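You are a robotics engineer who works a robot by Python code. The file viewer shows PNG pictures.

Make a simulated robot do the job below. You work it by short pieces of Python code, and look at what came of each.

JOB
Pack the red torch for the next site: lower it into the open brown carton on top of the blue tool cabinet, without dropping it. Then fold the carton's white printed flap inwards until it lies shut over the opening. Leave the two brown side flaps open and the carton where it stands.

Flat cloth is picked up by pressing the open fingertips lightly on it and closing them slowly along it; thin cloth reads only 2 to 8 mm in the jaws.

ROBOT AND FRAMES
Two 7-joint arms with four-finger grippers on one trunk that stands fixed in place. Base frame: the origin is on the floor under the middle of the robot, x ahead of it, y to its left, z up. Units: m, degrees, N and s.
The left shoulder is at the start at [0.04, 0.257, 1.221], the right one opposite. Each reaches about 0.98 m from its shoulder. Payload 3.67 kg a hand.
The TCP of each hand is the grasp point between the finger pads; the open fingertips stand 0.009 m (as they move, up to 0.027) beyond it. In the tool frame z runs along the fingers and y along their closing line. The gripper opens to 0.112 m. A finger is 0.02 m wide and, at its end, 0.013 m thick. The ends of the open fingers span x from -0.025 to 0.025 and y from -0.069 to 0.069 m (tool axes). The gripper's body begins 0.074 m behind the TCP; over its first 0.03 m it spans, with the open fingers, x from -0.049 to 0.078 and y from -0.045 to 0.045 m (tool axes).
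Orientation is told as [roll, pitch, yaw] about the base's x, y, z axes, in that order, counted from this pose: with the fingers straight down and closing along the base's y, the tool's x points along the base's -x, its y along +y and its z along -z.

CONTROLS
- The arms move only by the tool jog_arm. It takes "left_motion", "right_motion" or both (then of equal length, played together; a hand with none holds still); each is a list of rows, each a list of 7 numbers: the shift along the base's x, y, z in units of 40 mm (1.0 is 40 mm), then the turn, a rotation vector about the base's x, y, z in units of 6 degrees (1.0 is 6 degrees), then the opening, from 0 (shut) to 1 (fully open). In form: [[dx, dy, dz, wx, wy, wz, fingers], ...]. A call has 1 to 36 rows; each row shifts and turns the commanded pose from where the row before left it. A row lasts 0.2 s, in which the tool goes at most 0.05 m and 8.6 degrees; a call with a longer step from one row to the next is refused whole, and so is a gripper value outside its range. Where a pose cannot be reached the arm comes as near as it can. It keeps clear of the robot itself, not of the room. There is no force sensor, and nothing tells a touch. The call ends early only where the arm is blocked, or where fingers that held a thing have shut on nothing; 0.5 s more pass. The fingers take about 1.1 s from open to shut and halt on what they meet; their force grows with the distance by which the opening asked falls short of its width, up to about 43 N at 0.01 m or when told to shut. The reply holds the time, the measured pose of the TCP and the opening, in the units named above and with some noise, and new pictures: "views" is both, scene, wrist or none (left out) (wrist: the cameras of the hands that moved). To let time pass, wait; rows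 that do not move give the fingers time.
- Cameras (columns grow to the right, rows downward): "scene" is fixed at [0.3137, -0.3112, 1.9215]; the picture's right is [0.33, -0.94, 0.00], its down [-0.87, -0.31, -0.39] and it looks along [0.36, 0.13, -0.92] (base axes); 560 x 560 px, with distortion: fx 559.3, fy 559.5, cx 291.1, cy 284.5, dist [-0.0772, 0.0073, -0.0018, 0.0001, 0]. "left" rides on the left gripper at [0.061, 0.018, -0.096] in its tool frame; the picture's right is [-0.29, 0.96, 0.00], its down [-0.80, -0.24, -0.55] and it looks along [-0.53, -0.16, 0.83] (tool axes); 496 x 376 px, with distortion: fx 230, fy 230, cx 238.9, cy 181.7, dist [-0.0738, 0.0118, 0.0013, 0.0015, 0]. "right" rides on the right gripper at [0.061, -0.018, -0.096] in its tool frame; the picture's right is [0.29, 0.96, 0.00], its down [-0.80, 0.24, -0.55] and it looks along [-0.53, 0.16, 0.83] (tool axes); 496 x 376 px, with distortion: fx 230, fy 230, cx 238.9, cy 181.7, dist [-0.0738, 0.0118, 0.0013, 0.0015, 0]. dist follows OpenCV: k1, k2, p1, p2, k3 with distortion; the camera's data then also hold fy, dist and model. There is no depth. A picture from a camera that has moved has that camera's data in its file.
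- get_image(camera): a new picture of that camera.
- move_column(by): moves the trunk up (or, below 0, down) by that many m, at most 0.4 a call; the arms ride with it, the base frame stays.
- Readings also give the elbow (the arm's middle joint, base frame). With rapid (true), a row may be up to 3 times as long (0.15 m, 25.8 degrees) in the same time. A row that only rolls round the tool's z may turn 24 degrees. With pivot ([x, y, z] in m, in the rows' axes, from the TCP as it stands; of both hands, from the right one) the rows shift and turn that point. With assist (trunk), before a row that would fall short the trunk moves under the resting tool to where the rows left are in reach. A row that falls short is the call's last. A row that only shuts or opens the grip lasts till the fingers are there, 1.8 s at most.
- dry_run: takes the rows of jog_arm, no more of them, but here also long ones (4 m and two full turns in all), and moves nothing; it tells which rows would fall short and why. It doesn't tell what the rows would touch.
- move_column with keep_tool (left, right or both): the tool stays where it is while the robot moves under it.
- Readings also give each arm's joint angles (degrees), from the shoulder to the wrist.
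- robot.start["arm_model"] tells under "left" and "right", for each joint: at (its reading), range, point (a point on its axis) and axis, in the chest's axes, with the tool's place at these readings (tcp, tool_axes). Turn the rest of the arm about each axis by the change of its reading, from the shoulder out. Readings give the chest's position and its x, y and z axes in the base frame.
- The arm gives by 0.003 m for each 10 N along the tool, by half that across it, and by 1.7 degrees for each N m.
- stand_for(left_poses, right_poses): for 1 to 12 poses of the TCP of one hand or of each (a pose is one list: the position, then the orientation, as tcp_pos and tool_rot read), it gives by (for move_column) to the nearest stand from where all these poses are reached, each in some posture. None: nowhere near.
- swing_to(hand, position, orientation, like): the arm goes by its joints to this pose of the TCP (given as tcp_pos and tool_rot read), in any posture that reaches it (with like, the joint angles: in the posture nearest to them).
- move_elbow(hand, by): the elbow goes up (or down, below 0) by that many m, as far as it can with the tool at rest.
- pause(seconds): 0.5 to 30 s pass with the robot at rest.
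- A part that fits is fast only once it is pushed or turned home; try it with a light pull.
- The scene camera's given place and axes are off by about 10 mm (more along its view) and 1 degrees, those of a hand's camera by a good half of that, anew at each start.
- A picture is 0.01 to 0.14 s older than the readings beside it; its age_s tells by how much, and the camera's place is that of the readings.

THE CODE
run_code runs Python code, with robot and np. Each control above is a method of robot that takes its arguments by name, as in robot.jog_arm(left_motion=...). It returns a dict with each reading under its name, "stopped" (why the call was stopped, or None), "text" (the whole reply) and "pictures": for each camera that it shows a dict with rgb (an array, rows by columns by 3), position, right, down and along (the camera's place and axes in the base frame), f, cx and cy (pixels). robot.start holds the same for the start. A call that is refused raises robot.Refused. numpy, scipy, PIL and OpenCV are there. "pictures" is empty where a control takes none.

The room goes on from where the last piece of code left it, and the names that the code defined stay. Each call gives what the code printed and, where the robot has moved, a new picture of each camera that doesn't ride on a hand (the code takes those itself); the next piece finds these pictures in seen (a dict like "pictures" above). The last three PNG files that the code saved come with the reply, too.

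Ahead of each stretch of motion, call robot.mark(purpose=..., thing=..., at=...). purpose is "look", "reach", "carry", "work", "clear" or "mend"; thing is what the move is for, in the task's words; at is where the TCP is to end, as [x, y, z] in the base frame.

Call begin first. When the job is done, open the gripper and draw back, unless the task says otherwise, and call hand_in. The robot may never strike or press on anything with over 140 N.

Request:
begin()

```text
The code runs in /workdir/runs/start0.
time_s: 0.0
left_tcp_pos: [0.4277, 0.0414, 1.3311]
left_tool_rot: [0.1, 0.1, 0.0]
left_finger_gap: 0.112
left_joint angles: [115.5, 26.7, -71.5, 96.1, -61.6, 115.2, -100.3]
left_elbow: [0.3317, 0.3884, 1.3694]
right_tcp_pos: [0.4083, -0.4463, 1.3148]
right_tool_rot: [-0.1, 0.1, 0.0]
right_finger_gap: 0.112
right_joint angles: [7.5, 118.5, 20.2, 102.9, 125.6, -107.8, 22.0]
right_elbow: [0.0458, -0.5583, 1.4019]
trunk travel left (down, up): [-0.342, 0.172]
chest position: [0.0034, -0.0017, 1.2204]
chest axes: [[1.0, 0.0, -0.0036], [0.0, 1.0, 0.0015], [0.0036, -0.0015, 1.0]]
at 0 s; pictures: scene
```

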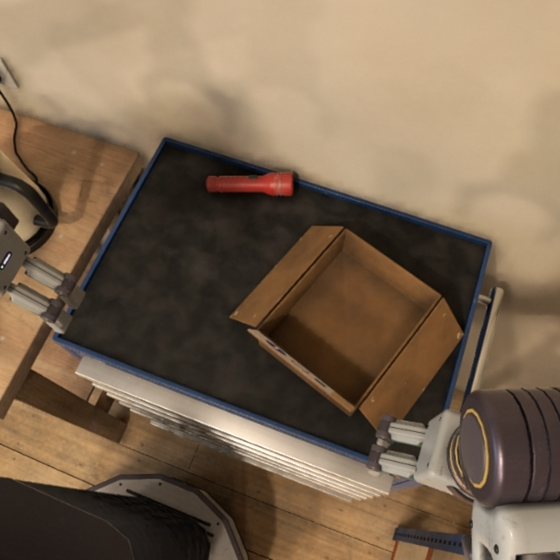

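```python
from PIL import Image
import cv2
print(robot.start.keys())
print(robot.start['arm_model'])
P={}
for c in ['scene','left','right']:
    r=robot.get_image(camera=c)
    p=r['pictures'][c]; P[c]=p
    print(c,{k:v for k,v in p.items() if k!='rgb'})
    im=Image.fromarray(p['rgb']); im=im.resize((im.width*2,im.height*2),Image.LANCZOS); im.save(c+'0.png')
print(r['text'])
```

```text
dict_keys(['stopped', 'text', 'time_s', 'left_tcp_pos', 'left_tool_rot', 'left_finger_gap', 'left_joint angles', 'left_elbow', 'right_tcp_pos', 'right_tool_rot', 'right_finger_gap', 'right_joint angles', 'right_elbow', 'trunk travel left (down, up)', 'chest position', 'chest axes', 'pictures', 'arm_model'])
{'left': {'at': [115.51, 26.71, -71.53, 96.09, -61.61, 115.15, -100.3], 'range': [[-66.0, 170.0], [-23.0, 147.0], [-147.0, 147.0], [2.0, 144.0], [-164.0, 164.0], [-115.0, 115.0], [-172.0, 172.0]], 'point': [[0.0356, 0.1829, 0.0008], [0.0356, 0.2584, 0.0007], [0.1205, 0.3058, 0.0415], [0.3265, 0.3892, 0.1519], [0.3736, 0.287, 0.2207], [0.417, 0.0453, 0.3369], [0.4174, 0.0452, 0.2819]], 'axis': [[0.0, -1.0, 0.0015], [-0.4338, 0.0014, 0.901], [-0.8049, -0.45, -0.3869], [0.5398, -0.2842, -0.7924], [-0.1598, 0.8896, -0.4279], [0.9837, 0.1795, 0.0057], [-0.0062, 0.0021, 1.0]], 'slides': [False, False, False, False, False, False, False], 'tcp': [0.4184, 0.0449, 0.1154], 'tool_axes': [[-1.0, -0.0007, -0.0062], [-0.0007, 1.0, -0.0021], [0.0062, -0.0021, -1.0]]}, 'right': {'at': [7.55, 118.5, 20.16, 102.89, 125.62, -107.78, 21.96], 'range': [[-66.0, 170.0], [-23.0, 147.0], [-147.0, 147.0], [2.0, 144.0], [-164.0, 164.0], [-115.0, 115.0], [-172.0, 172.0]], 'point': [[0.0356, -0.1792, 0.0013], [0.0356, -0.2547, 0.0014], [0.0288, -0.3473, 0.0514], [0.0417, -0.558, 0.1818], [0.1588, -0.5389, 0.2395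], [0.3982, -0.442, 0.3238], [0.3985, -0.4421, 0.2688]], 'axis': [[0.0, -1.0, 0.0015], [-0.9909, -0.0002, -0.1349], [-0.0644, -0.8781, 0.4741], [-0.4528, 0.449, 0.7703], [0.8812, 0.3568, 0.3101], [0.3739, -0.9274, 0.0044], [0.0063, -0.0022, -1.0]], 'slides': [False, False, False, False, False, False, False], 'tcp': [0.3996, -0.4424, 0.1023], 'tool_axes': [[-1.0, 0.0, -0.0063], [0.0, 1.0, -0.0022], [0.0063, -0.0022, -1.0]]}}
scene {'position': array([ 0.3137, -0.3112,  1.9215]), 'right': array([ 0.3329, -0.9429,  0.    ]), 'down': array([-0.8698, -0.3071, -0.3861]), 'along': array([ 0.3641,  0.1286, -0.9224]), 'f': 559.3, 'cx': 291.1, 'cy': 284.5, 'fy': 559.5, 'dist': array([-0.0772,  0.0073, -0.0018,  0.0001,  0.    ]), 'model': 'radial', 'age_s': 0.105}
left {'position': array([0.3669, 0.0582, 1.4278]), 'right': array([0.2867, 0.958 , 0.0019]), 'down': array([ 0.7976, -0.2398,  0.5536]), 'along': array([ 0.5308, -0.1573, -0.8328]), 'f': 230.0, 'cx': 238.9, 'cy': 181.7, 'fy': 230.0, 'dist': array([-0.0738,  0.0118,  0.0013,  0.0015,  0.    ]), 'model': 'radial', 'age_s': 0.118}
right {'position': array([ 0.349 , -0.4651,  1.4138]), 'right': array([-0.2877,  0.9577,  0.003 ]), 'down': array([0.7985, 0.2382, 0.5529]), 'along': array([ 0.5287,  0.1614, -0.8333]), 'f': 230.0, 'cx': 238.9, 'cy': 181.7, 'fy': 230.0, 'dist': array([-0.0738,  0.0118,  0.0013,  0.0015,  0.    ]), 'model': 'radial', 'age_s': 0.134}
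taken
at 0 s; pictures: scene0.png, left0.png, right0.png
```

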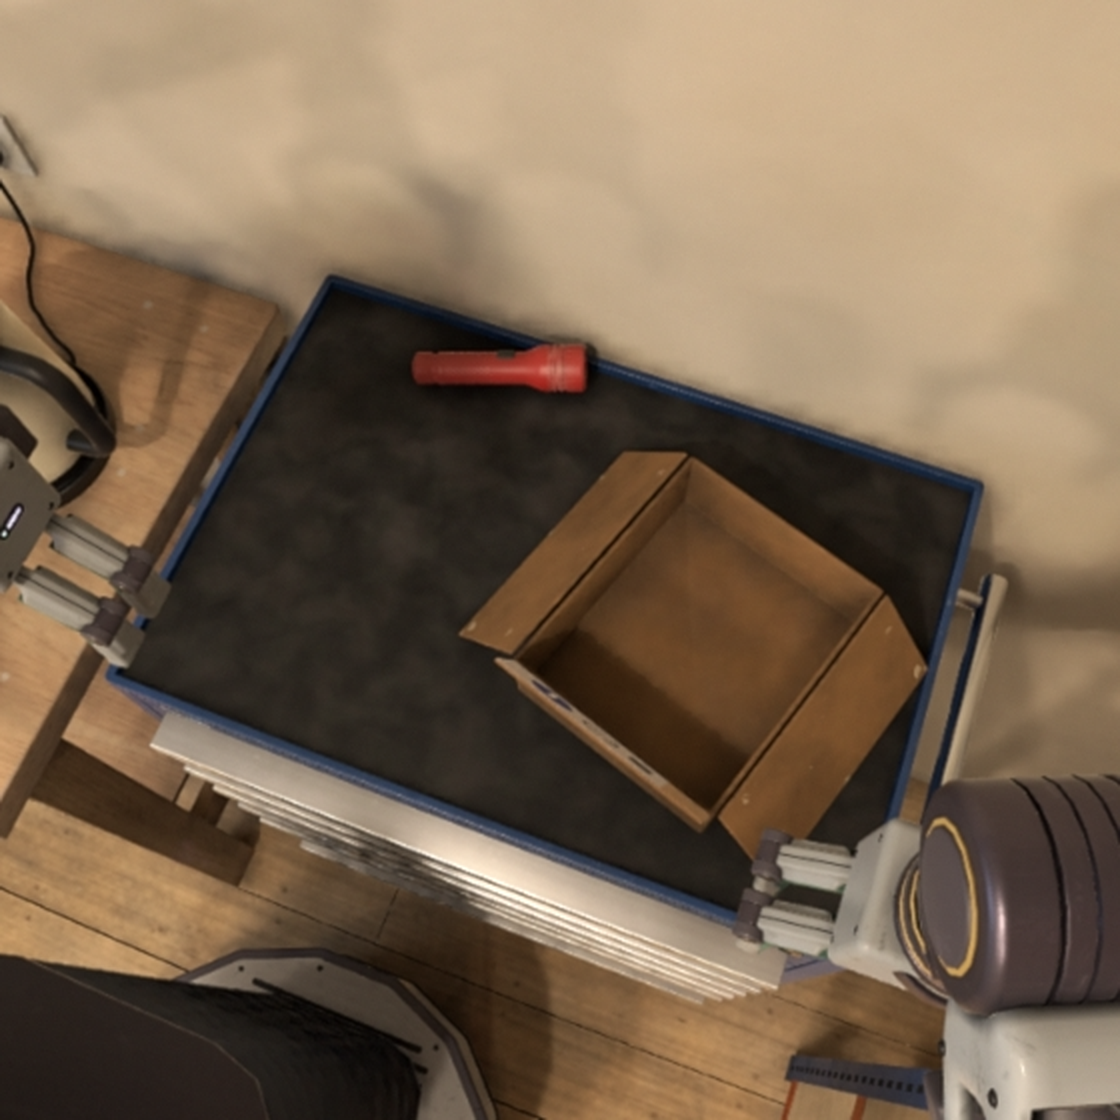

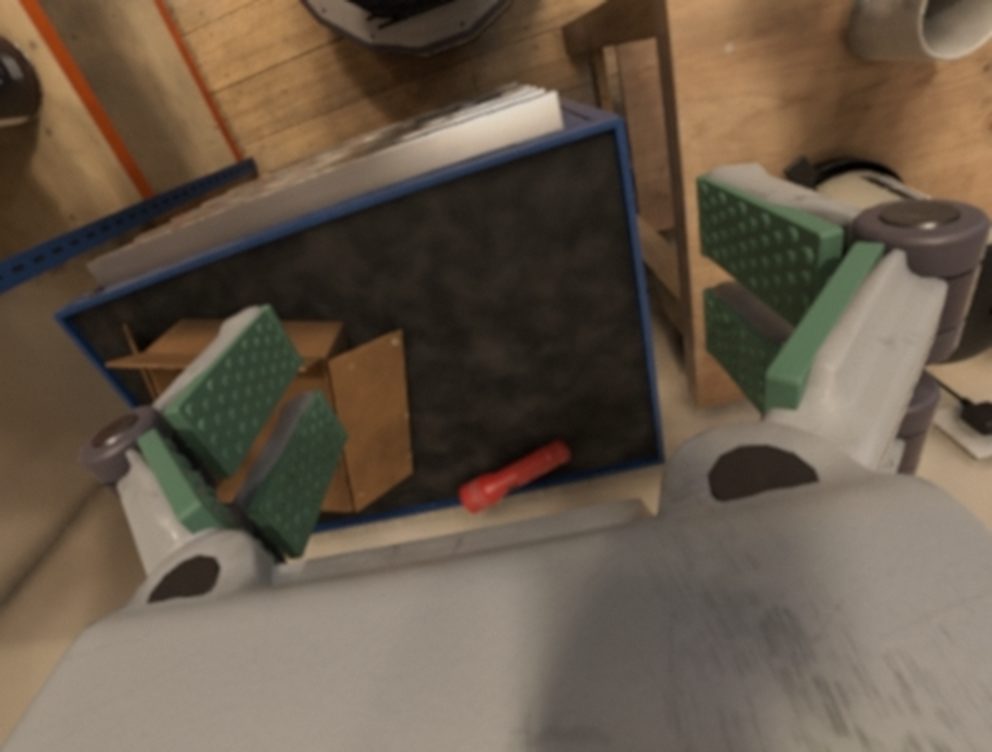

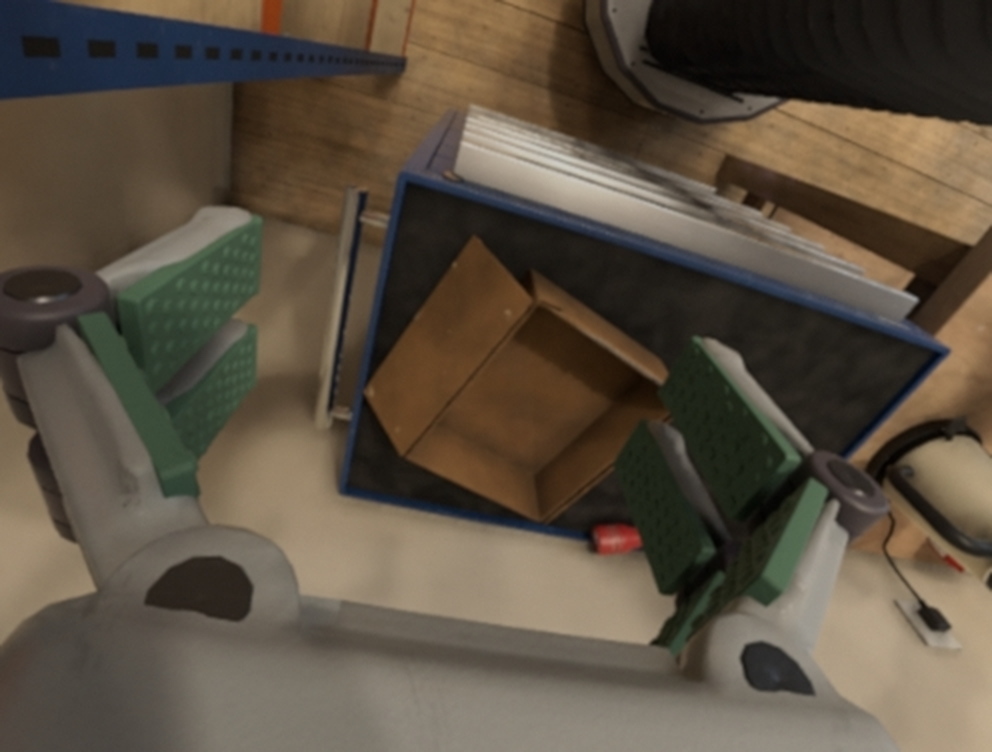

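```python
def crop(p,box,s,name,grid=20):
    from PIL import ImageDraw
    im=Image.fromarray(p['rgb']).crop(box); im=im.resize((im.width*s,im.height*s),Image.BICUBIC)
    d=ImageDraw.Draw(im)
    for x in range((box[0]//grid+1)*grid,box[2],grid):
        X=(x-box[0]+.5)*s; d.line([(X,0),(X,8)],fill=(0,255,255)); d.text((X+2,8),str(x),fill=(0,255,255))
    for y in range((box[1]//grid+1)*grid,box[3],grid):
        Y=(y-box[1]+.5)*s; d.line([(0,Y),(8,Y)],fill=(0,255,255)); d.text((10,Y-4),str(y),fill=(0,255,255))
        for x in range((box[0]//grid+1)*grid,box[2],grid):
            X=(x-box[0]+.5)*s; d.point([(X,Y),(X+1,Y),(X,Y+1),(X-1,Y),(X,Y-1)],fill=(0,255,255))
    im.save(name)
def avg(c,n=6):
    ps=[robot.get_image(camera=c)['pictures'][c] for i in range(n)]
    p=dict(ps[-1]); p['rgb']=np.mean([q['rgb'].astype(float) for q in ps],0).round().astype(np.uint8)
    for k in ['position','right','down','along']: p[k]=np.mean([q[k] for q in ps],0)
    return p
def gam(p,g=0.7):
    q=dict(p); q['rgb']=(255*(p['rgb']/255.)**g).astype(np.uint8); return q
for c in P: P[c]=avg(c)
crop(gam(P['scene']),(200,160,480,440),4,'a.png')
crop(gam(P['left']),(20,130,300,290),4,'b.png')
crop(gam(P['right']),(160,80,380,290),5,'c.png')
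```

```text
at 0 s; pictures: a.png, b.png, c.png
```

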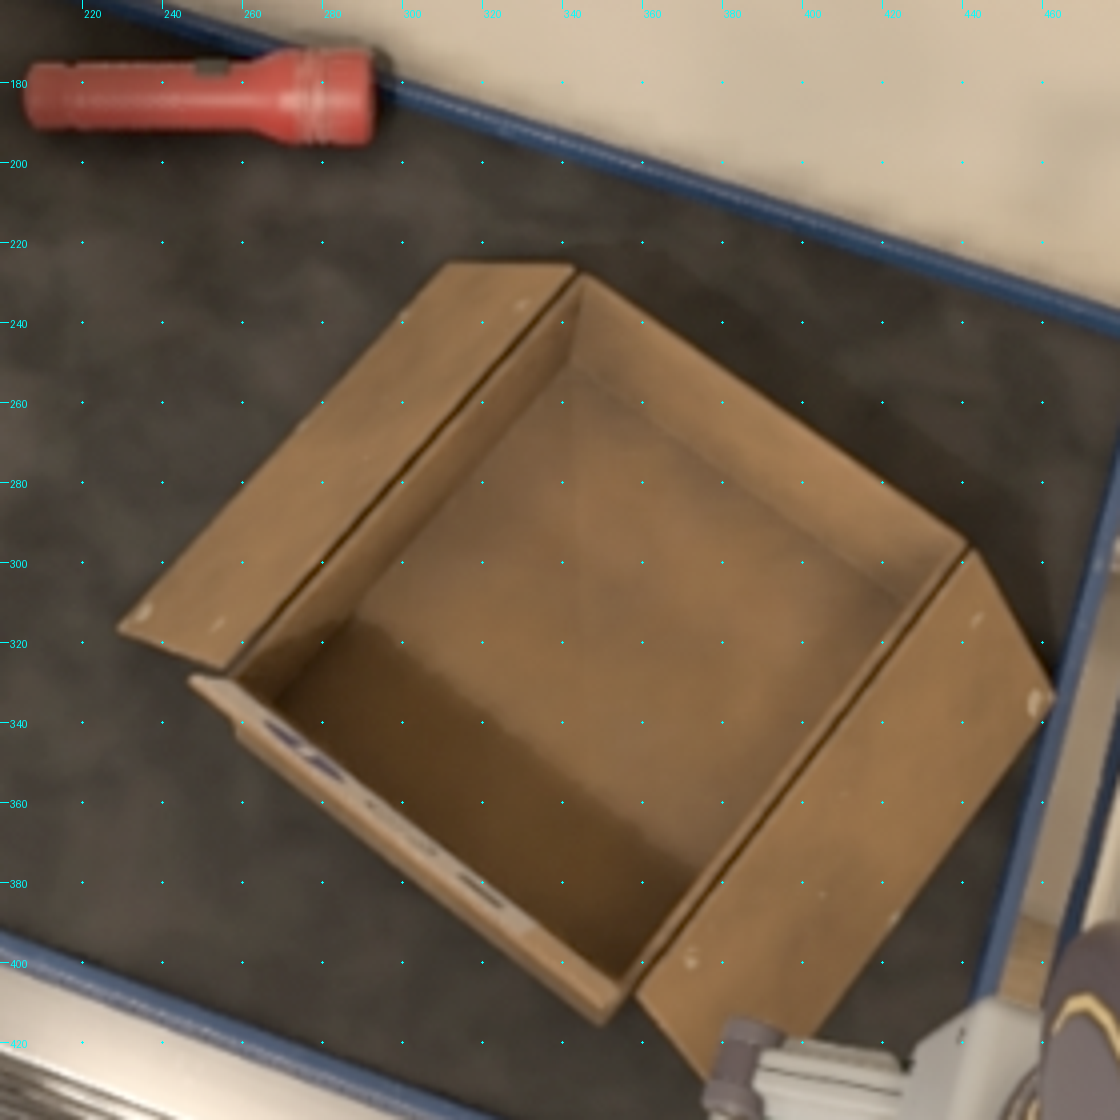

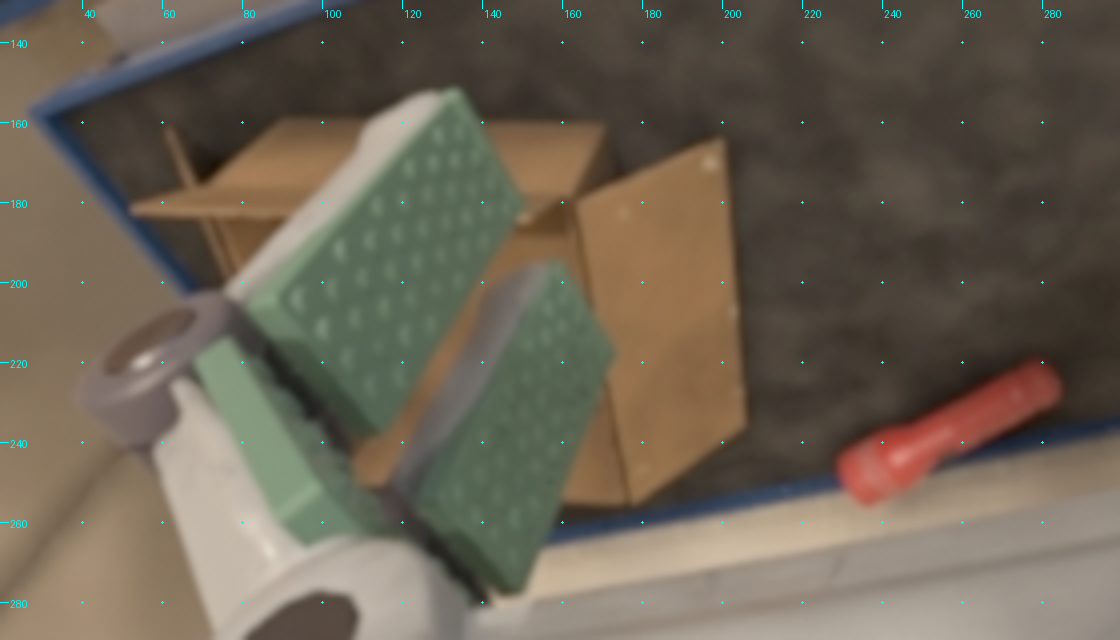

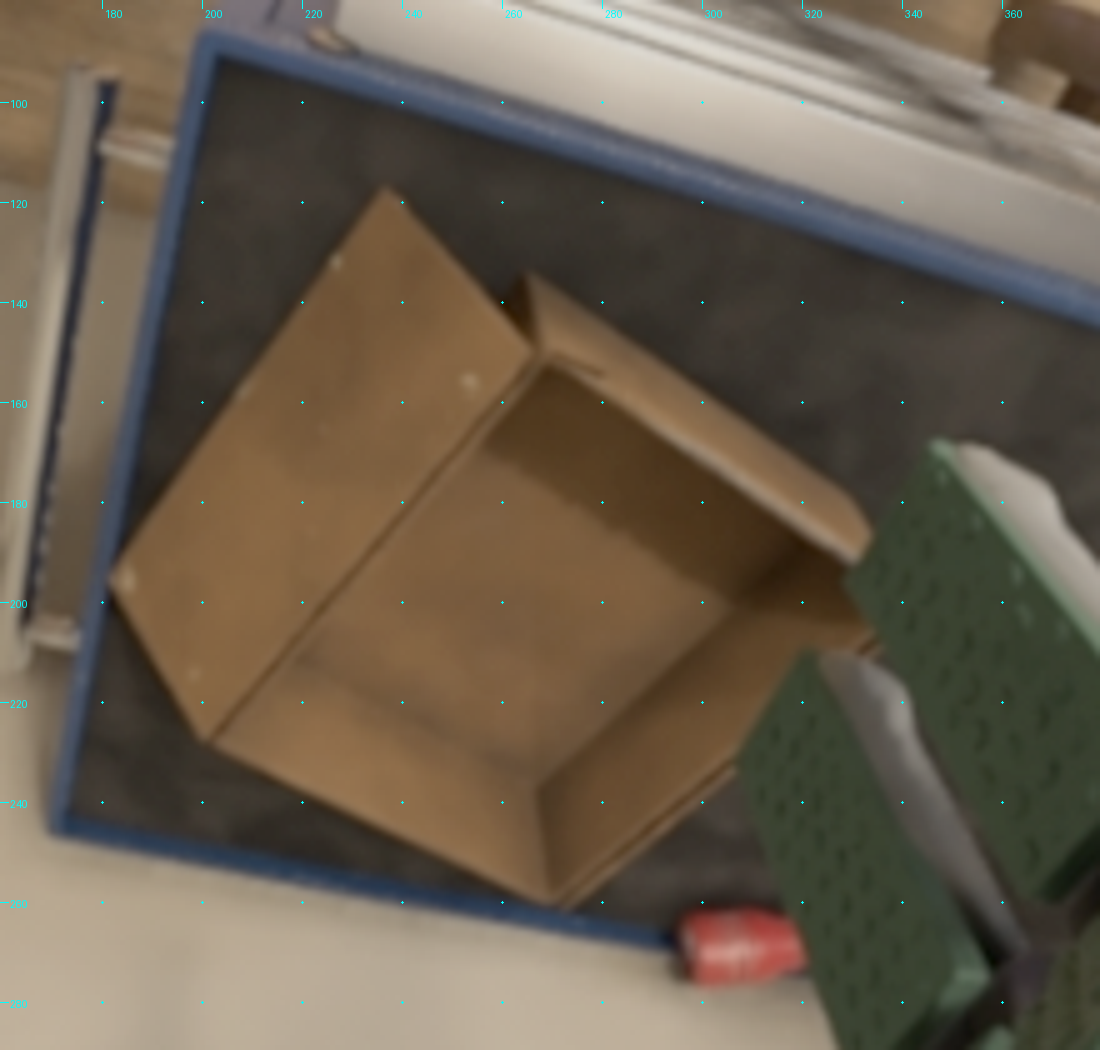

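```python
from scipy.spatial.transform import Rotation as Rot
from scipy.optimize import least_squares
def camR(p):
    R=np.array([p['right'],p['down'],p['along']]).T
    U,_,Vt=np.linalg.svd(R); return U@Vt
def proj(p,X,d=None):
    R=camR(p); c=np.array(p['position'])
    if d is not None: R=Rot.from_rotvec(d[3:]).as_matrix()@R; c=c+d[:3]
    q=(np.atleast_2d(X)-c)@R
    x=q[:,0]/q[:,2]; y=q[:,1]/q[:,2]; k1,k2,p1,p2,k3=p['dist']; r2=x*x+y*y
    s=1+k1*r2+k2*r2*r2
    xd=x*s+2*p1*x*y+p2*(r2+2*x*x); yd=y*s+p1*(r2+2*y*y)+2*p2*x*y
    return np.c_[p['f']*xd+p['cx'],p['fy']*yd+p['cy']]
def ray(p,uv,d=None):
    K=np.array([[p['f'],0,p['cx']],[0,p['fy'],p['cy']],[0,0,1.]])
    n=cv2.undistortPoints(np.array([[uv]],float),K,np.array(p['dist']))[0,0]
    R=camR(p); c=np.array(p['position'])
    if d is not None: R=Rot.from_rotvec(d[3:]).as_matrix()@R; c=c+d[:3]
    v=R@np.array([n[0],n[1],1]); return c,v/np.linalg.norm(v)
def atz(p,uv,z,d=None):
    c,v=ray(p,uv,d); return c+v*(z-c[2])/v[2]
def tri(rs):
    A=sum(np.eye(3)-np.outer(v,v) for c,v in rs); b=sum((np.eye(3)-np.outer(v,v))@c for c,v in rs)
    X=np.linalg.solve(A,b); return X,[np.linalg.norm(np.cross(X-c,v)) for c,v in rs]
obs={
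'FL':dict(scene=(344.75,227.5),left=(177,255.75),right=(270.5,260.9)),
'FR':dict(scene=(442,295.25),right=(201.3,227.9)),
'NR':dict(scene=(357.5,407.5),left=(69.5,176.25),right=(267.5,149.5)),
'NL':dict(scene=(257,328.25),left=(162.75,179.5)),
'LFn':dict(scene=(229,316.75),left=(200.25,164)),
'LFf':dict(scene=(311,225.5),left=(206.25,236.25)),
'RFf':dict(scene=(463.5,334.25),right=(181.5,195.5)),
'RFn':dict(left=(61.5,161.25),right=(236.7,116.5)),
'WL':dict(scene=(247,329.25),left=(150.75,184.5)),
'WR':dict(scene=(352.5,410.75),left=(52.5,181.75),right=(280.1,154.5)),
'bNR':dict(scene=(349.75,415.75),left=(90.25,159.25),right=(265.1,133.9)),
'bNL':dict(scene=(258.75,343.25),left=(171,160.75),right=(329.5,178.1)),
'cNL':dict(scene=(53.7,338),left=(311.2,58.2),right=(473.7,175.2)),
'cFL':dict(scene=(165,138),left=(331.2,230.2)),
'cFR':dict(scene=(491,241),right=(169.7,246)),
'cNR':dict(left=(26.5,157),right=(199.8,85.6)),
'tail':dict(scene=(206.5,183.5),left=(282.5,223.5)),
'head':dict(scene=(293,183.5),left=(232.5,250.5),right=(296.5,269)),
}
np.set_printoptions(precision=4,suppress=True)
X0={}
for k,o in obs.items():
    X,e=tri([ray(P[c],uv) for c,uv in o.items()]); X0[k]=X; print(k,X,np.round(e,4))
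names=list(obs); cams=['scene','left','right']
def res(v):
    D={c:v[6*i:6*i+6] for i,c in enumerate(cams)}; Xs=v[18:].reshape(-1,3); r=[]
    for k,X in zip(names,Xs):
        for c,uv in obs[k].items(): r+=list((proj(P[c],X,D[c])[0]-uv)/0.8)
    for c in cams:
        s=1 if c=='scene' else .55
        r+=list(D[c][:3]/(0.008*s))+list(D[c][3:]/(np.radians(.8)*s))
    Z=dict(zip(names,Xs))
    for g in (['FL','FR','NR','NL'],['cNL','cFL','cFR','cNR'],['WL','WR'],['bNR','bNL'],['LFn','LFf'],['RFn','RFf']):
        m=np.mean([Z[k][2] for k in g]); r+=[(Z[k][2]-m)/0.001 for k in g]
    return r
sol=least_squares(res,np.r_[np.zeros(18),np.concatenate([X0[k] for k in names])],loss='soft_l1')
D={c:sol.x[6*i:6*i+6] for i,c in enumerate(cams)}
for c in cams: print(c,D[c][:3],np.degrees(D[c][3:]))
Z=dict(zip(names,sol.x[18:].reshape(-1,3)))
for k in names: print(k,Z[k],[np.round(proj(P[c],Z[k],D[c])[0]-uv,1) for c,uv in obs[k].items()])
for a,b in [('NL','NR'),('FL','FR'),('NL','FL'),('NR','FR'),('NL','WL'),('NR','WR'),('tail','head'),('NL','LFn'),('NR','RFn')]: print(a,b,np.linalg.norm(Z[a]-Z[b]),Z[b]-Z[a])
```

```text
FL [ 0.8002 -0.2423  1.034 ] [0.001  0.0024 0.0018]
FR [ 0.7276 -0.4378  1.0425] [0.0007 0.0007]
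NR [ 0.5042 -0.3591  1.03  ] [0.004  0.0014 0.0053]
NL [ 0.567  -0.1617  1.0392] [0.002 0.002]
LFn [ 0.5878 -0.0964  0.9752] [0.0032 0.0032]
LFf [ 0.8199 -0.1739  0.9633] [0.0021 0.0021]
RFf [ 0.6935 -0.4989  0.9885] [0.0005 0.0005]
RFn [ 0.4873 -0.4263  0.9567] [0.0016 0.0016]
WL [ 0.5438 -0.1571  1.0929] [0.0029 0.0029]
WR [ 0.4869 -0.3503  1.0789] [0.0037 0.0008 0.0045]
bNR [ 0.5042 -0.3552  0.9525] [0.0056 0.0004 0.0053]
bNL [ 0.5684 -0.1653  0.9523] [0.0059 0.003  0.004 ]
cNL [0.447  0.1824 0.961 ] [0.0105 0.0088 0.0047]
cFL [0.9236 0.1854 0.9476] [0.0064 0.0064]
cFR [ 0.9018 -0.5089  0.9702] [0.0025 0.0025]
cNR [ 0.4502 -0.5105  0.9535] [0.0017 0.0017]
tail [0.8361 0.0504 0.9655] [0.0067 0.0067]
head [ 0.8894 -0.1139  0.9753] [0.0046 0.0041 0.0006]
scene [ 0.0051 -0.0013 -0.0173] [-0.6383 -0.0707  1.1677]
left [0.0018 0.0023 0.0025] [-0.3005  0.3152 -0.1092]
right [-0.0039 -0.0018  0.    ] [-0.1291  0.1006  0.0834]
FL [ 0.7982 -0.244   1.0313] [array([ 0.1, -0.3]), array([ 0.1, -0.6]), array([-0.1, -0.4])]
FR [ 0.7342 -0.4394  1.031 ] [array([ 0.1, -0. ]), array([ 0.1, -0. ])]
NR [ 0.504  -0.3634  1.0308] [array([-0.1,  0.1]), array([-0.2,  0.7]), array([ 0.1, -0.1])]
NL [ 0.5693 -0.1686  1.0309] [array([-0.1, -0.1]), array([-0.2, -0. ])]
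LFn [ 0.5909 -0.1028  0.9622] [array([-0. ,  0.1]), array([0. , 0.1])]
LFf [ 0.8168 -0.1767  0.9623] [array([-0. , -0.2]), array([-0.2, -0.4])]
RFf [ 0.7101 -0.5049  0.9591] [array([-0.1, -0.4]), array([-0.2, -0.8])]
RFn [ 0.4839 -0.4289  0.9589] [array([-0.3, -0.1]), array([0.1, 0.3])]
WL [ 0.5476 -0.1642  1.0811] [array([0.6, 0.3]), array([ 1. , -0.3])]
WR [ 0.4864 -0.3544  1.0802] [array([-0.6, -0. ]), array([-0.7,  0.4]), array([-0.2,  0.1])]
bNR [ 0.5039 -0.3602  0.9509] [array([ 0.1, -0.4]), array([-0. , -0.2]), array([-0. , -0.3])]
bNL [ 0.5669 -0.1697  0.9508] [array([0.3, 0.4]), array([ 0.2, -0.2]), array([0.2, 1.1])]
cNL [0.4429 0.176  0.9565] [array([-0.4,  0. ]), array([-0. ,  0.6]), array([-0. , -0.7])]
cFL [0.9051 0.1762 0.9565] [array([-0.,  0.]), array([0. , 0.1])]
cFR [ 0.9124 -0.5108  0.9565] [array([-0.2,  0. ]), array([-0.4,  0.1])]
cNR [ 0.4467 -0.513   0.9565] [array([-0.1, -0. ]), array([0. , 0.1])]
tail [0.8287 0.046  0.966 ] [array([0.1, 0.3]), array([0.3, 0.2])]
head [ 0.884  -0.1156  0.975 ] [array([0.5, 0.3]), array([ 0.5, -0.3]), array([0.2, 0.6])]
NL NR 0.20549377984214637 [-0.0653 -0.1948 -0.0002]
FL FR 0.20564368598226707 [-0.064  -0.1954 -0.0003]
NL FL 0.24101049559666604 [ 0.2289 -0.0754  0.0004]
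NR FR 0.2424040114209086 [ 0.2302 -0.076   0.0002]
NL WL 0.054837223907577885 [-0.0217  0.0044  0.0502]
NR WR 0.0532489869218975 [-0.0176  0.009   0.0494]
tail head 0.1710665936347286 [ 0.0553 -0.1616  0.0091]
NL LFn 0.09753817395683359 [ 0.0216  0.0658 -0.0687]
NR RFn 0.09926117717295843 [-0.02   -0.0655 -0.0719]
at 0 s; pictures: none, as the robot has not moved
```

```python
crop(gam(P['scene']),(190,150,320,215),9,'a.png',10)
crop(gam(P['scene']),(235,315,375,425),8,'b.png',10)
crop(gam(P['right']),(90,60,220,160),8,'c.png',10)
for uv in [(116,102),(140,110),(168,118)]: print('wall/floor',atz(P['right'],uv,0,D['right']))
# socket on the wall
print(tri([ray(P['scene'],(18,88),D['scene']),ray(P['right'],(447,300),D['right'])]))
print('table corner',tri([ray(P['scene'],(138,152),D['scene']),ray(P['left'],(350,202),D['left'])]))
AM=robot.start['arm_model']
def fk(side,q,st=None):
    st=st or robot.start
    m=AM[side]; T=np.eye(4); pts=[]
    for a,p,ax,qi in zip(m['at'],m['point'],m['axis'],q):
        p=np.array(p); ax=np.array(ax)/np.linalg.norm(ax)
        pts.append(T[:3,:3]@p+T[:3,3])
        R=Rot.from_rotvec(ax*np.radians(qi-a)).as_matrix(); M=np.eye(4); M[:3,:3]=R; M[:3,3]=p-R@p; T=T@M
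    C=np.array(st['chest axes']).T; c=np.array(st['chest position'])
    return C@(T[:3,:3]@m['tcp']+T[:3,3])+c, C@T[:3,:3]@np.array(m['tool_axes']).T, [C@p+c for p in pts]
for e in [2,5,10,15,20,25,30,40]:
    q=list(AM['right']['at']); q[3]=e; _,_,pts=fk('right',q); print(e,np.linalg.norm(pts[5]-pts[1]))
print(pts[1])
```

```text
wall/floor [ 0.8929 -1.0901  0.    ]
wall/floor [ 0.9031 -0.9399  0.    ]
wall/floor [ 0.9061 -0.7625  0.    ]
(array([0.8956, 0.5145, 0.9881]), [np.float64(0.001170020746159865), np.float64(0.0011700207461597656)])
table corner (array([0.914 , 0.2717, 0.8494]), [np.float64(0.0006262708689988626), np.float64(0.000626270868998761)])
2 0.7520576231074502
5 0.753154175505462
10 0.7538391594494316
15 0.7530949814675203
20 0.7509230724530189
25 0.7473276144847567
30 0.7423155339899106
40 0.7280828606687034
[ 0.039  -0.2564  1.2213]
at 0 s; pictures: a.png, b.png, c.png
```

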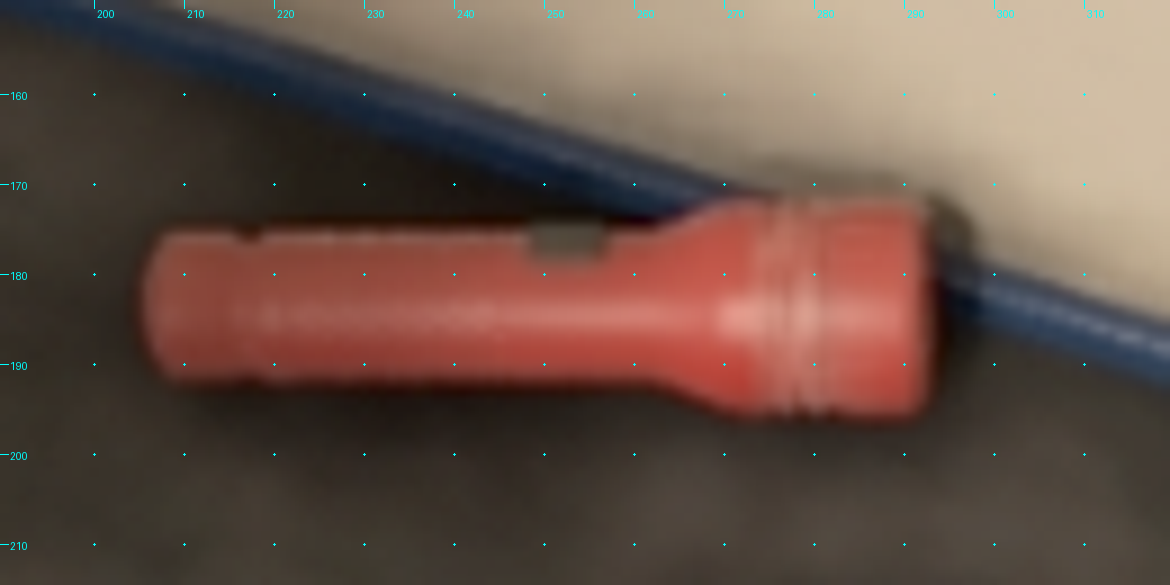

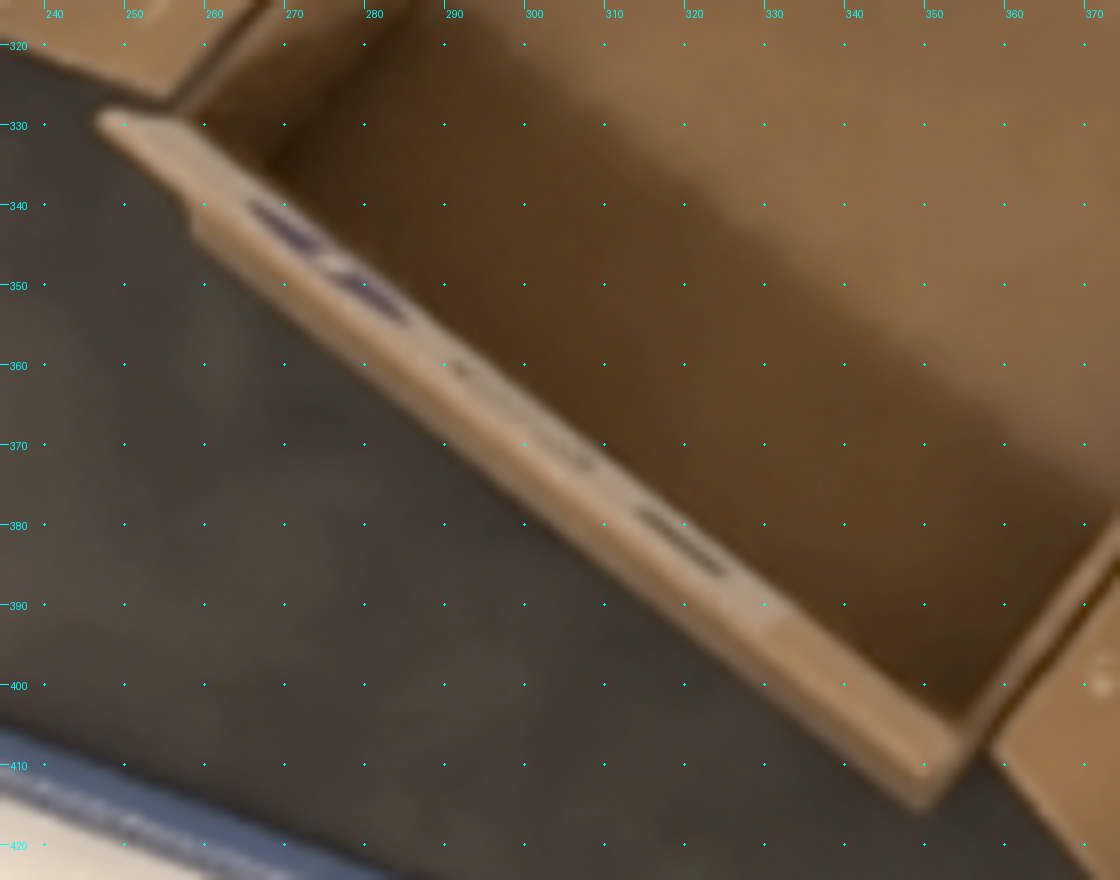

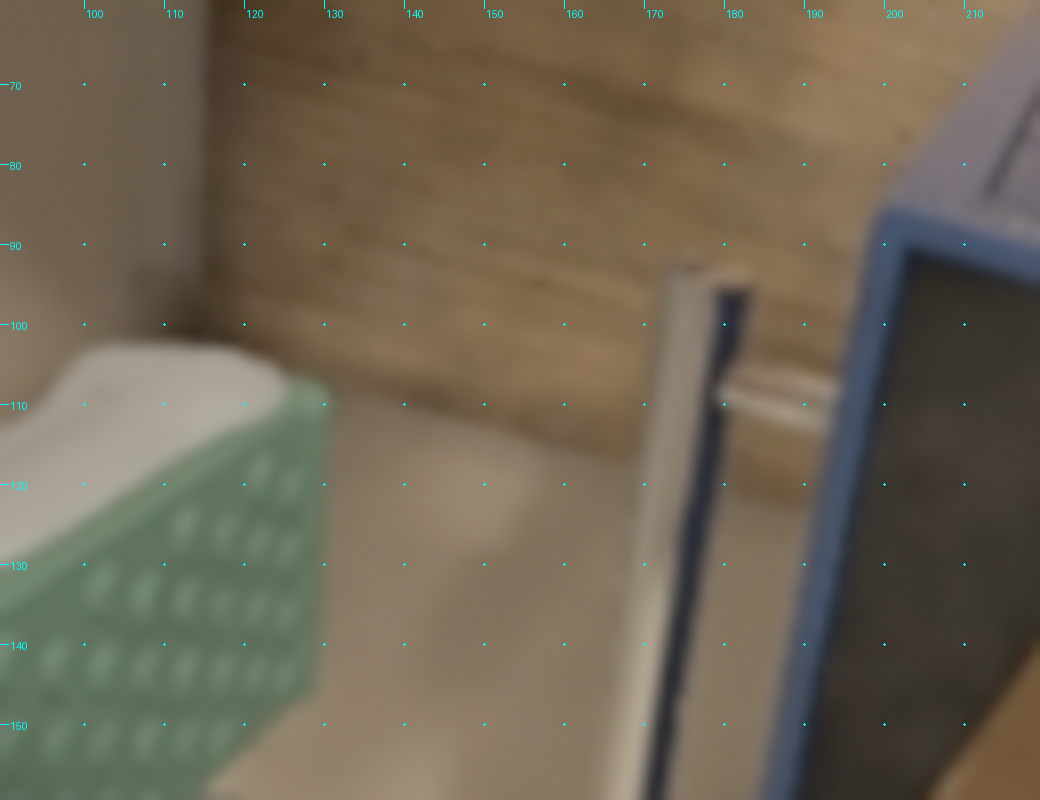

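```python
R0=np.diag([-1.,1,-1])
def rpy2R(a): return Rot.from_euler('xyz',a,degrees=True).as_matrix()@R0
def R2rpy(R): return Rot.from_matrix(R@R0.T).as_euler('xyz',degrees=True)
def rot(ax,deg): ax=np.array(ax,float); return Rot.from_rotvec(ax/np.linalg.norm(ax)*np.radians(deg)).as_matrix()
def row(p0,Ra,p1,Rb,g):
    return list((np.array(p1)-p0)/0.04)+list(np.degrees(Rot.from_matrix(Rb@Ra.T).as_rotvec())/6)+[float(g)]
G=atz(P['scene'],(234,183.5),0.969,D['scene']); print(G)
ax=Z['head']-Z['tail']; ax[2]=0; ax/=np.linalg.norm(ax); yaw=np.degrees(np.arctan2(ax[1],ax[0])); print(ax,yaw)
p0=np.array(robot.start['right_tcp_pos']); Ra=rpy2R(robot.start['right_tool_rot'])
for t in [20,22,23,24,26,28,30]:
    Rg=rot(ax,t)@rpy2R([0,0,yaw])
    if Rg[0,2]<0: Rg=rot(ax,-t)@rpy2R([0,0,yaw])
    pg=G-0.018*Rg[:,2]; pp=pg-0.08*Rg[:,2]
    r=robot.dry_run(right_motion=[row(p0,Ra,pp,Rg,.5),row(pp,Rg,pg,Rg,.5)])
    print(t,pg,R2rpy(Rg),np.linalg.norm(pg-0.2215*Rg[:,2]-pts[1]),r['text'])
print(r)
```

```text
[ 0.8467 -0.0052  0.969 ]
[ 0.3238 -0.9461  0.    ] -71.10482324548188
20 [ 0.8409 -0.0072  0.9859] [ 20.       0.     -71.1048] 0.7644646685822288 right hand would fall short: row 1, 2 (row 1: joint 1, 2 at its end (1 is at the shoulder); short by 0.197 m and 22.0 degrees; no clear posture reaches the last pose from here; it does with the tool turned by [10.0, -28.0, 0.0] degrees about the base axes; with assist the robot looks for a place from which the rows are in reach)
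22 [ 0.8403 -0.0074  0.9857] [ 22.       0.     -71.1048] 0.756782809853575 right hand would fall short: row 1, 2 (row 1: joint 1, 2 at its end (1 is at the shoulder); short by 0.186 m and 21.0 degrees; another posture of the arm reaches the last pose; with assist the robot looks for a place from which the rows are in reach)
23 [ 0.84   -0.0074  0.9856] [ 23.       0.     -71.1048] 0.7529919329422575 right hand would fall short: row 1, 2 (row 1: joint 1, 2 at its end (1 is at the shoulder); short by 0.182 m and 21.0 degrees; another posture of the arm reaches the last pose; with assist the robot looks for a place from which the rows are in reach)
24 [ 0.8398 -0.0075  0.9854] [ 24.       0.     -71.1048] 0.7492366578570077 right hand would fall short: row 1, 2 (row 1: joint 1, 2 at its end (1 is at the shoulder); short by 0.177 m and 20.0 degrees; another posture of the arm reaches the last pose; with assist the robot looks for a place from which the rows are in reach)
26 [ 0.8392 -0.0077  0.9852] [ 26.       0.     -71.1048] 0.7418396862859115 right hand would fall short: row 1, 2 (row 1: joint 1, 2 at its end (1 is at the shoulder); short by 0.166 m and 19.0 degrees; another posture of the arm reaches the last pose; with assist the robot looks for a place from which the rows are in reach)
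28 [ 0.8387 -0.0079  0.9849] [ 28.       0.     -71.1048] 0.7346055478901891 right hand would fall short: row 1, 2 (row 1: joint 1, 2 at its end (1 is at the shoulder); short by 0.157 m and 18.0 degrees; another posture of the arm reaches the last pose; with assist the robot looks for a place from which the rows are in reach)
30 [ 0.8382 -0.0081  0.9846] [ 30.       0.     -71.1048] 0.7275480430351255 right hand would fall short: row 1, 2 (row 1: joint 1, 2 at its end (1 is at the shoulder); short by 0.146 m and 18.0 degrees; another posture of the arm reaches the last pose; with assist the robot looks for a place from which the rows are in reach)
{'stopped': None, 'text': 'right hand would fall short: row 1, 2 (row 1: joint 1, 2 at its end (1 is at the shoulder); short by 0.146 m and 18.0 degrees; another posture of the arm reaches the last pose; with assist the robot looks for a place from which the rows are in reach)', 'right hand would fall short': 'row 1, 2 (row 1: joint 1, 2 at its end (1 is at the shoulder); short by 0.146 m and 18.0 degrees; another posture of the arm reaches the last pose; with assist the robot looks for a place from which the rows are in reach)', 'pictures': {}}
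at 0 s; pictures: scene
```

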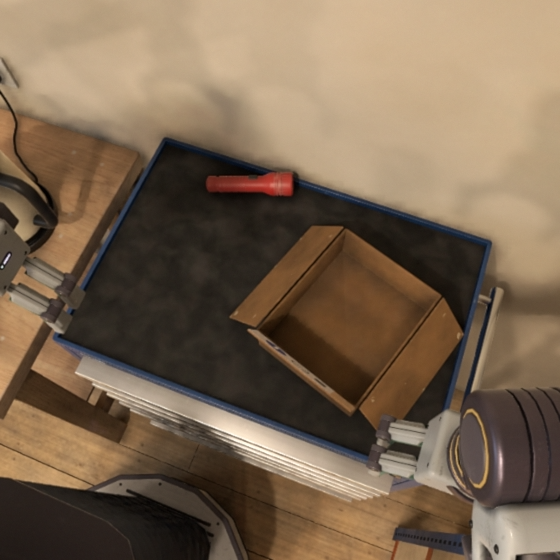

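```python
print('post foot',atz(P['right'],(202,32),0,D['right']),atz(P['scene'],(394,535),0,D['scene']),atz(P['left'],(127,83),0,D['left']))
print(tri([ray(P['right'],(202,32),D['right']),ray(P['scene'],(394,535),D['scene']),ray(P['left'],(127,83),D['left'])]))
def ik(side,p,R,q0,w=0.002,fix=None,st=None):
    rg=np.array(AM[side]['range'])
    def f(q):
        pp,RR,_=fk(side,q,st)
        r=np.r_[(pp-p)*1000,np.degrees(Rot.from_matrix(RR@R.T).as_rotvec())*3,w*(q-q0)]
        if fix: r=np.r_[r,[(q[i]-v) for i,v in fix.items()]]
        return r
    s=least_squares(f,np.clip(q0,rg[:,0]+1,rg[:,1]-1),bounds=(rg[:,0],rg[:,1])); return s.x,np.linalg.norm(s.fun[:6])
Rg=rpy2R([24,0,yaw]); pg=G-0.018*Rg[:,2]; pp=pg-0.13*Rg[:,2]
q0=np.array(robot.start['right_joint angles'])
np.set_printoptions(precision=3,suppress=True,linewidth=200)
print(pg,pp)
for j3 in [-20,0,20,45,70,90,110]:
    for sg in (1,):
        q,e=ik('right',pp,Rg,np.array([80,0,j3,40,125,-70,22.]),fix={2:j3})
        q2,e2=ik('right',pg,Rg,q)
        print('j3',j3,q,round(e,2),q2,round(e2,2),'elbow',fk('right',q)[2][3])
        if e<1:
            for s in np.linspace(0,1,7)[1:-1]:
                a,RR,pt=fk('right',q0+(q-q0)*s); d=(pp-p0)/np.linalg.norm(pp-p0)
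                print('    ',a,round(np.linalg.norm(np.cross(a-p0,d)),3),RR[:,2],'elb',pt[3],'wr',pt[5])
```

```text
post foot [ 0.3869 -0.6567  0.    ] [ 0.378  -0.6606  0.    ] [ 0.4014 -0.6555  0.    ]
(array([ 0.389 , -0.6602, -0.0095]), [np.float64(0.002825806431742731), np.float64(0.010935708591086472), np.float64(0.012573345351884962)])
[ 0.84  -0.008  0.985] [ 0.79  -0.025  1.104]
j3 -20 [ 69.511  -8.387 -20.     53.21   16.127 -96.862  94.971] 0.0 [ 75.517 -13.193 -20.19   22.624  15.952 -73.608  91.199] 0.0 elbow [ 0.374 -0.194  1.129]
     [ 0.447 -0.561  1.275] 0.12 [ 0.231  0.139 -0.963] elb [ 0.053 -0.604  1.281] wr [ 0.395 -0.592  1.489]
     [ 0.513 -0.614  1.178] 0.24 [ 0.341  0.237 -0.91 ] elb [ 0.105 -0.599  1.166] wr [ 0.437 -0.666  1.38 ]
     [ 0.609 -0.57   1.077] 0.312 [ 0.353  0.308 -0.883] elb [ 0.19  -0.545  1.084] wr [ 0.531 -0.639  1.272]
     [ 0.711 -0.435  1.019] 0.298 [ 0.312  0.331 -0.891] elb [ 0.281 -0.449  1.052] wr [ 0.642 -0.509  1.217]
     [ 0.782 -0.24   1.031] 0.187 [ 0.294  0.27  -0.917] elb [ 0.351 -0.327  1.072] wr [ 0.716 -0.3    1.234]
j3 0 [ 67.554 -19.177  -0.     53.21   -6.201 -97.701  85.239] 0.0 [ 74.736 -17.763   1.491  22.624  -4.862 -74.002  86.962] 0.0 elbow [ 0.358 -0.141  1.124]
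     [ 0.45  -0.57   1.287] 0.124 [ 0.288  0.108 -0.952] elb [ 0.055 -0.605  1.272] wr [ 0.387 -0.594  1.498]
     [ 0.517 -0.637  1.194] 0.25 [ 0.43   0.178 -0.885] elb [ 0.112 -0.594  1.149] wr [ 0.421 -0.677  1.39 ]
     [ 0.614 -0.606  1.086] 0.332 [ 0.452  0.241 -0.859] elb [ 0.2   -0.528  1.064] wr [ 0.514 -0.659  1.276]
     [ 0.72  -0.469  1.019] 0.325 [ 0.398  0.282 -0.873] elb [ 0.291 -0.418  1.034] wr [ 0.632 -0.532  1.212]
     [ 0.791 -0.26   1.026] 0.207 [ 0.343  0.252 -0.905] elb [ 0.352 -0.281  1.06 ] wr [ 0.715 -0.316  1.226]
j3 20 [ 69.216 -23.      8.976  51.18  -14.132 -97.049  81.316] 4.53 [ 74.933 -19.595  10.205  22.625 -13.092 -73.748  85.291] 0.0 elbow [ 0.355 -0.124  1.136]
j3 45 [ 90.372 -23.     41.984  18.237 -39.953 -88.438  81.811] 31.95 [ 76.183 -23.     27.616  22.626 -29.237 -72.602  82.198] 0.0 elbow [ 0.371 -0.139  1.247]
j3 70 [ 95.463 -23.     69.745  12.676 -66.558 -84.533  82.306] 32.89 [ 76.184 -23.     27.619  22.625 -29.239 -72.601  82.198] 0.0 elbow [ 0.372 -0.147  1.264]
j3 90 [ 90.113 -23.    147.      2.    164.    -65.456 114.539] 164.76 [ 80.426 -23.    147.      2.    164.    -46.647 122.437] 119.16 elbow [ 0.369 -0.135  1.195]
j3 110 [ 90.113 -23.    147.      2.    164.    -65.456 114.539] 164.76 [ 80.426 -23.    147.      2.    164.    -46.647 122.437] 119.16 elbow [ 0.369 -0.135  1.195]
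at 0 s; pictures: none, as the robot has not moved
```

```python
crop(gam(P['left']),(0,0,160,160),6,'a.png',10)
crop(gam(P['right']),(0,0,220,80),5,'b.png',10)
crop(gam(P['scene']),(370,490,500,560),8,'c.png',10)
def aty(p,uv,y,d=None):
    c,v=ray(p,uv,d); return c+v*(y-c[1])/v[1]
for uv in [(13,0),(74,96),(81,0),(120,80),(0,139)]: print('L',uv,aty(P['left'],uv,-0.665,D['left']))
for uv in [(136,0),(136,15),(187,0),(184,25),(206,0),(0,0),(0,48),(0,24)]: print('R',uv,aty(P['right'],uv,-0.665,D['right']))
for z in [0.9,1.0,1.1,1.2,1.3]:
    print(z,proj(P['left'],[[0.36,-0.665,z],[0.05,-0.665,z]],D['left']),proj(P['right'],[[0.34,-0.665,z]],D['right']),proj(P['scene'],[[0.34,-0.665,z]],D['scene']))
pl0=np.array(robot.start['left_tcp_pos']); Rl0=rpy2R(robot.start['left_tool_rot'])
shL=fk('left',AM['left']['at'])[2][1]
for a,b in [(20,14),(22,11),(24,8),(26,5),(29,0),(16,18)]:
  for yw,sg in [(yaw,1),(yaw+180,-1)]:
    Rl=rpy2R([a*sg,-b*sg,yw]); pg_=G-0.022*Rl[:,2]; pp_=pg_-0.08*Rl[:,2]
    r=robot.dry_run(left_motion=[row(pl0,Rl0,pp_,Rl,.5),row(pp_,Rl,pg_,Rl,.5)])
    print(a,b,round(yw),Rl[:,2],round(np.linalg.norm(pg_-0.2215*Rl[:,2]-shL),4),r['text'][:200])
```

```text
L (13, 0) [ 0.007 -0.665  0.48 ]
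L (74, 96) [ 0.362 -0.665  0.472]
L (81, 0) [-0.039 -0.665  0.026]
L (120, 80) [ 0.372 -0.665  0.043]
L (0, 139) [ 0.39  -0.665  0.86 ]
R (136, 0) [ 0.341 -0.665  0.9  ]
R (136, 15) [ 0.366 -0.665  0.894]
R (187, 0) [ 0.293 -0.665  0.462]
R (184, 25) [ 0.37  -0.665  0.441]
R (206, 0) [ 0.244 -0.665  0.029]
R (0, 0) [ 0.371 -0.665  1.19 ]
R (0, 48) [ 0.407 -0.665  1.199]
R (0, 24) [ 0.388 -0.665  1.195]
0.9 [[ -21.207  134.948]
 [-177.998  -16.448]] [[136.037  -0.927]] [[489.222 577.228]]
1.0 [[ -61.47   151.67 ]
 [-398.311  -76.087]] [[110.129  -9.375]] [[512.052 583.986]]
1.1 [[ -121.408   174.453]
 [-1447.748  -382.657]] [[ 66.92  -23.284]] [[540.509 592.304]]
1.2 [[  -245.728    210.688]
 [-13689.71   -3513.543]] [[-24.191 -54.944]] [[576.904 602.768]]
1.3 [[    -791.745      324.691]
 [-1168304.096  -228331.724]] [[-1242.617  -717.078]] [[624.962 616.282]]
20 14 -71 [ 0.397 -0.104 -0.912] 0.7499 left hand would fall short: row 1, 2 (row 1: joint 7 at its end (1 is at the shoulder); short by 0.138 m and 21.0 degrees; another posture of the arm reaches the last pose; with assist the robot looks
20 14 109 [ 0.397 -0.104 -0.912] 0.7499 every row is in reach
22 11 -71 [ 0.412 -0.046 -0.91 ] 0.7512 left hand would fall short: row 1, 2 (row 1: joint 7 at its end (1 is at the shoulder); short by 0.137 m and 22.0 degrees; another posture of the arm reaches the last pose; with assist the robot looks
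22 11 109 [ 0.412 -0.046 -0.91 ] 0.7512 every row is in reach
24 8 -71 [ 0.426  0.011 -0.905] 0.7527 left hand would fall short: row 1, 2 (row 1: joint 7 at its end (1 is at the shoulder); short by 0.137 m and 22.0 degrees; another posture of the arm reaches the last pose; with assist the robot looks
24 8 109 [ 0.426  0.011 -0.905] 0.7527 every row is in reach
26 5 -71 [ 0.44   0.068 -0.895] 0.7546 left hand would fall short: row 1, 2 (row 1: joint 7 at its end (1 is at the shoulder); short by 0.136 m and 22.0 degrees; another posture of the arm reaches the last pose; with assist the robot looks
26 5 109 [ 0.44   0.068 -0.895] 0.7546 every row is in reach
29 0 -71 [ 0.459  0.157 -0.875] 0.759 left hand would fall short: row 1, 2 (row 1: joint 7 at its end (1 is at the shoulder); short by 0.138 m and 22.0 degrees; no clear posture reaches the last pose from here; it does with the tool turne
29 0 109 [ 0.459  0.157 -0.875] 0.759 every row is in reach
16 18 -71 [ 0.357 -0.192 -0.914] 0.7528 left hand would fall short: row 1, 2 (row 1: joint 7 at its end (1 is at the shoulder); short by 0.145 m and 23.0 degrees; another posture of the arm reaches the last pose; with assist the robot looks
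16 18 109 [ 0.357 -0.192 -0.914] 0.7528 every row is in reach
at 0 s; pictures: scene, a.png, b.png, c.png
```

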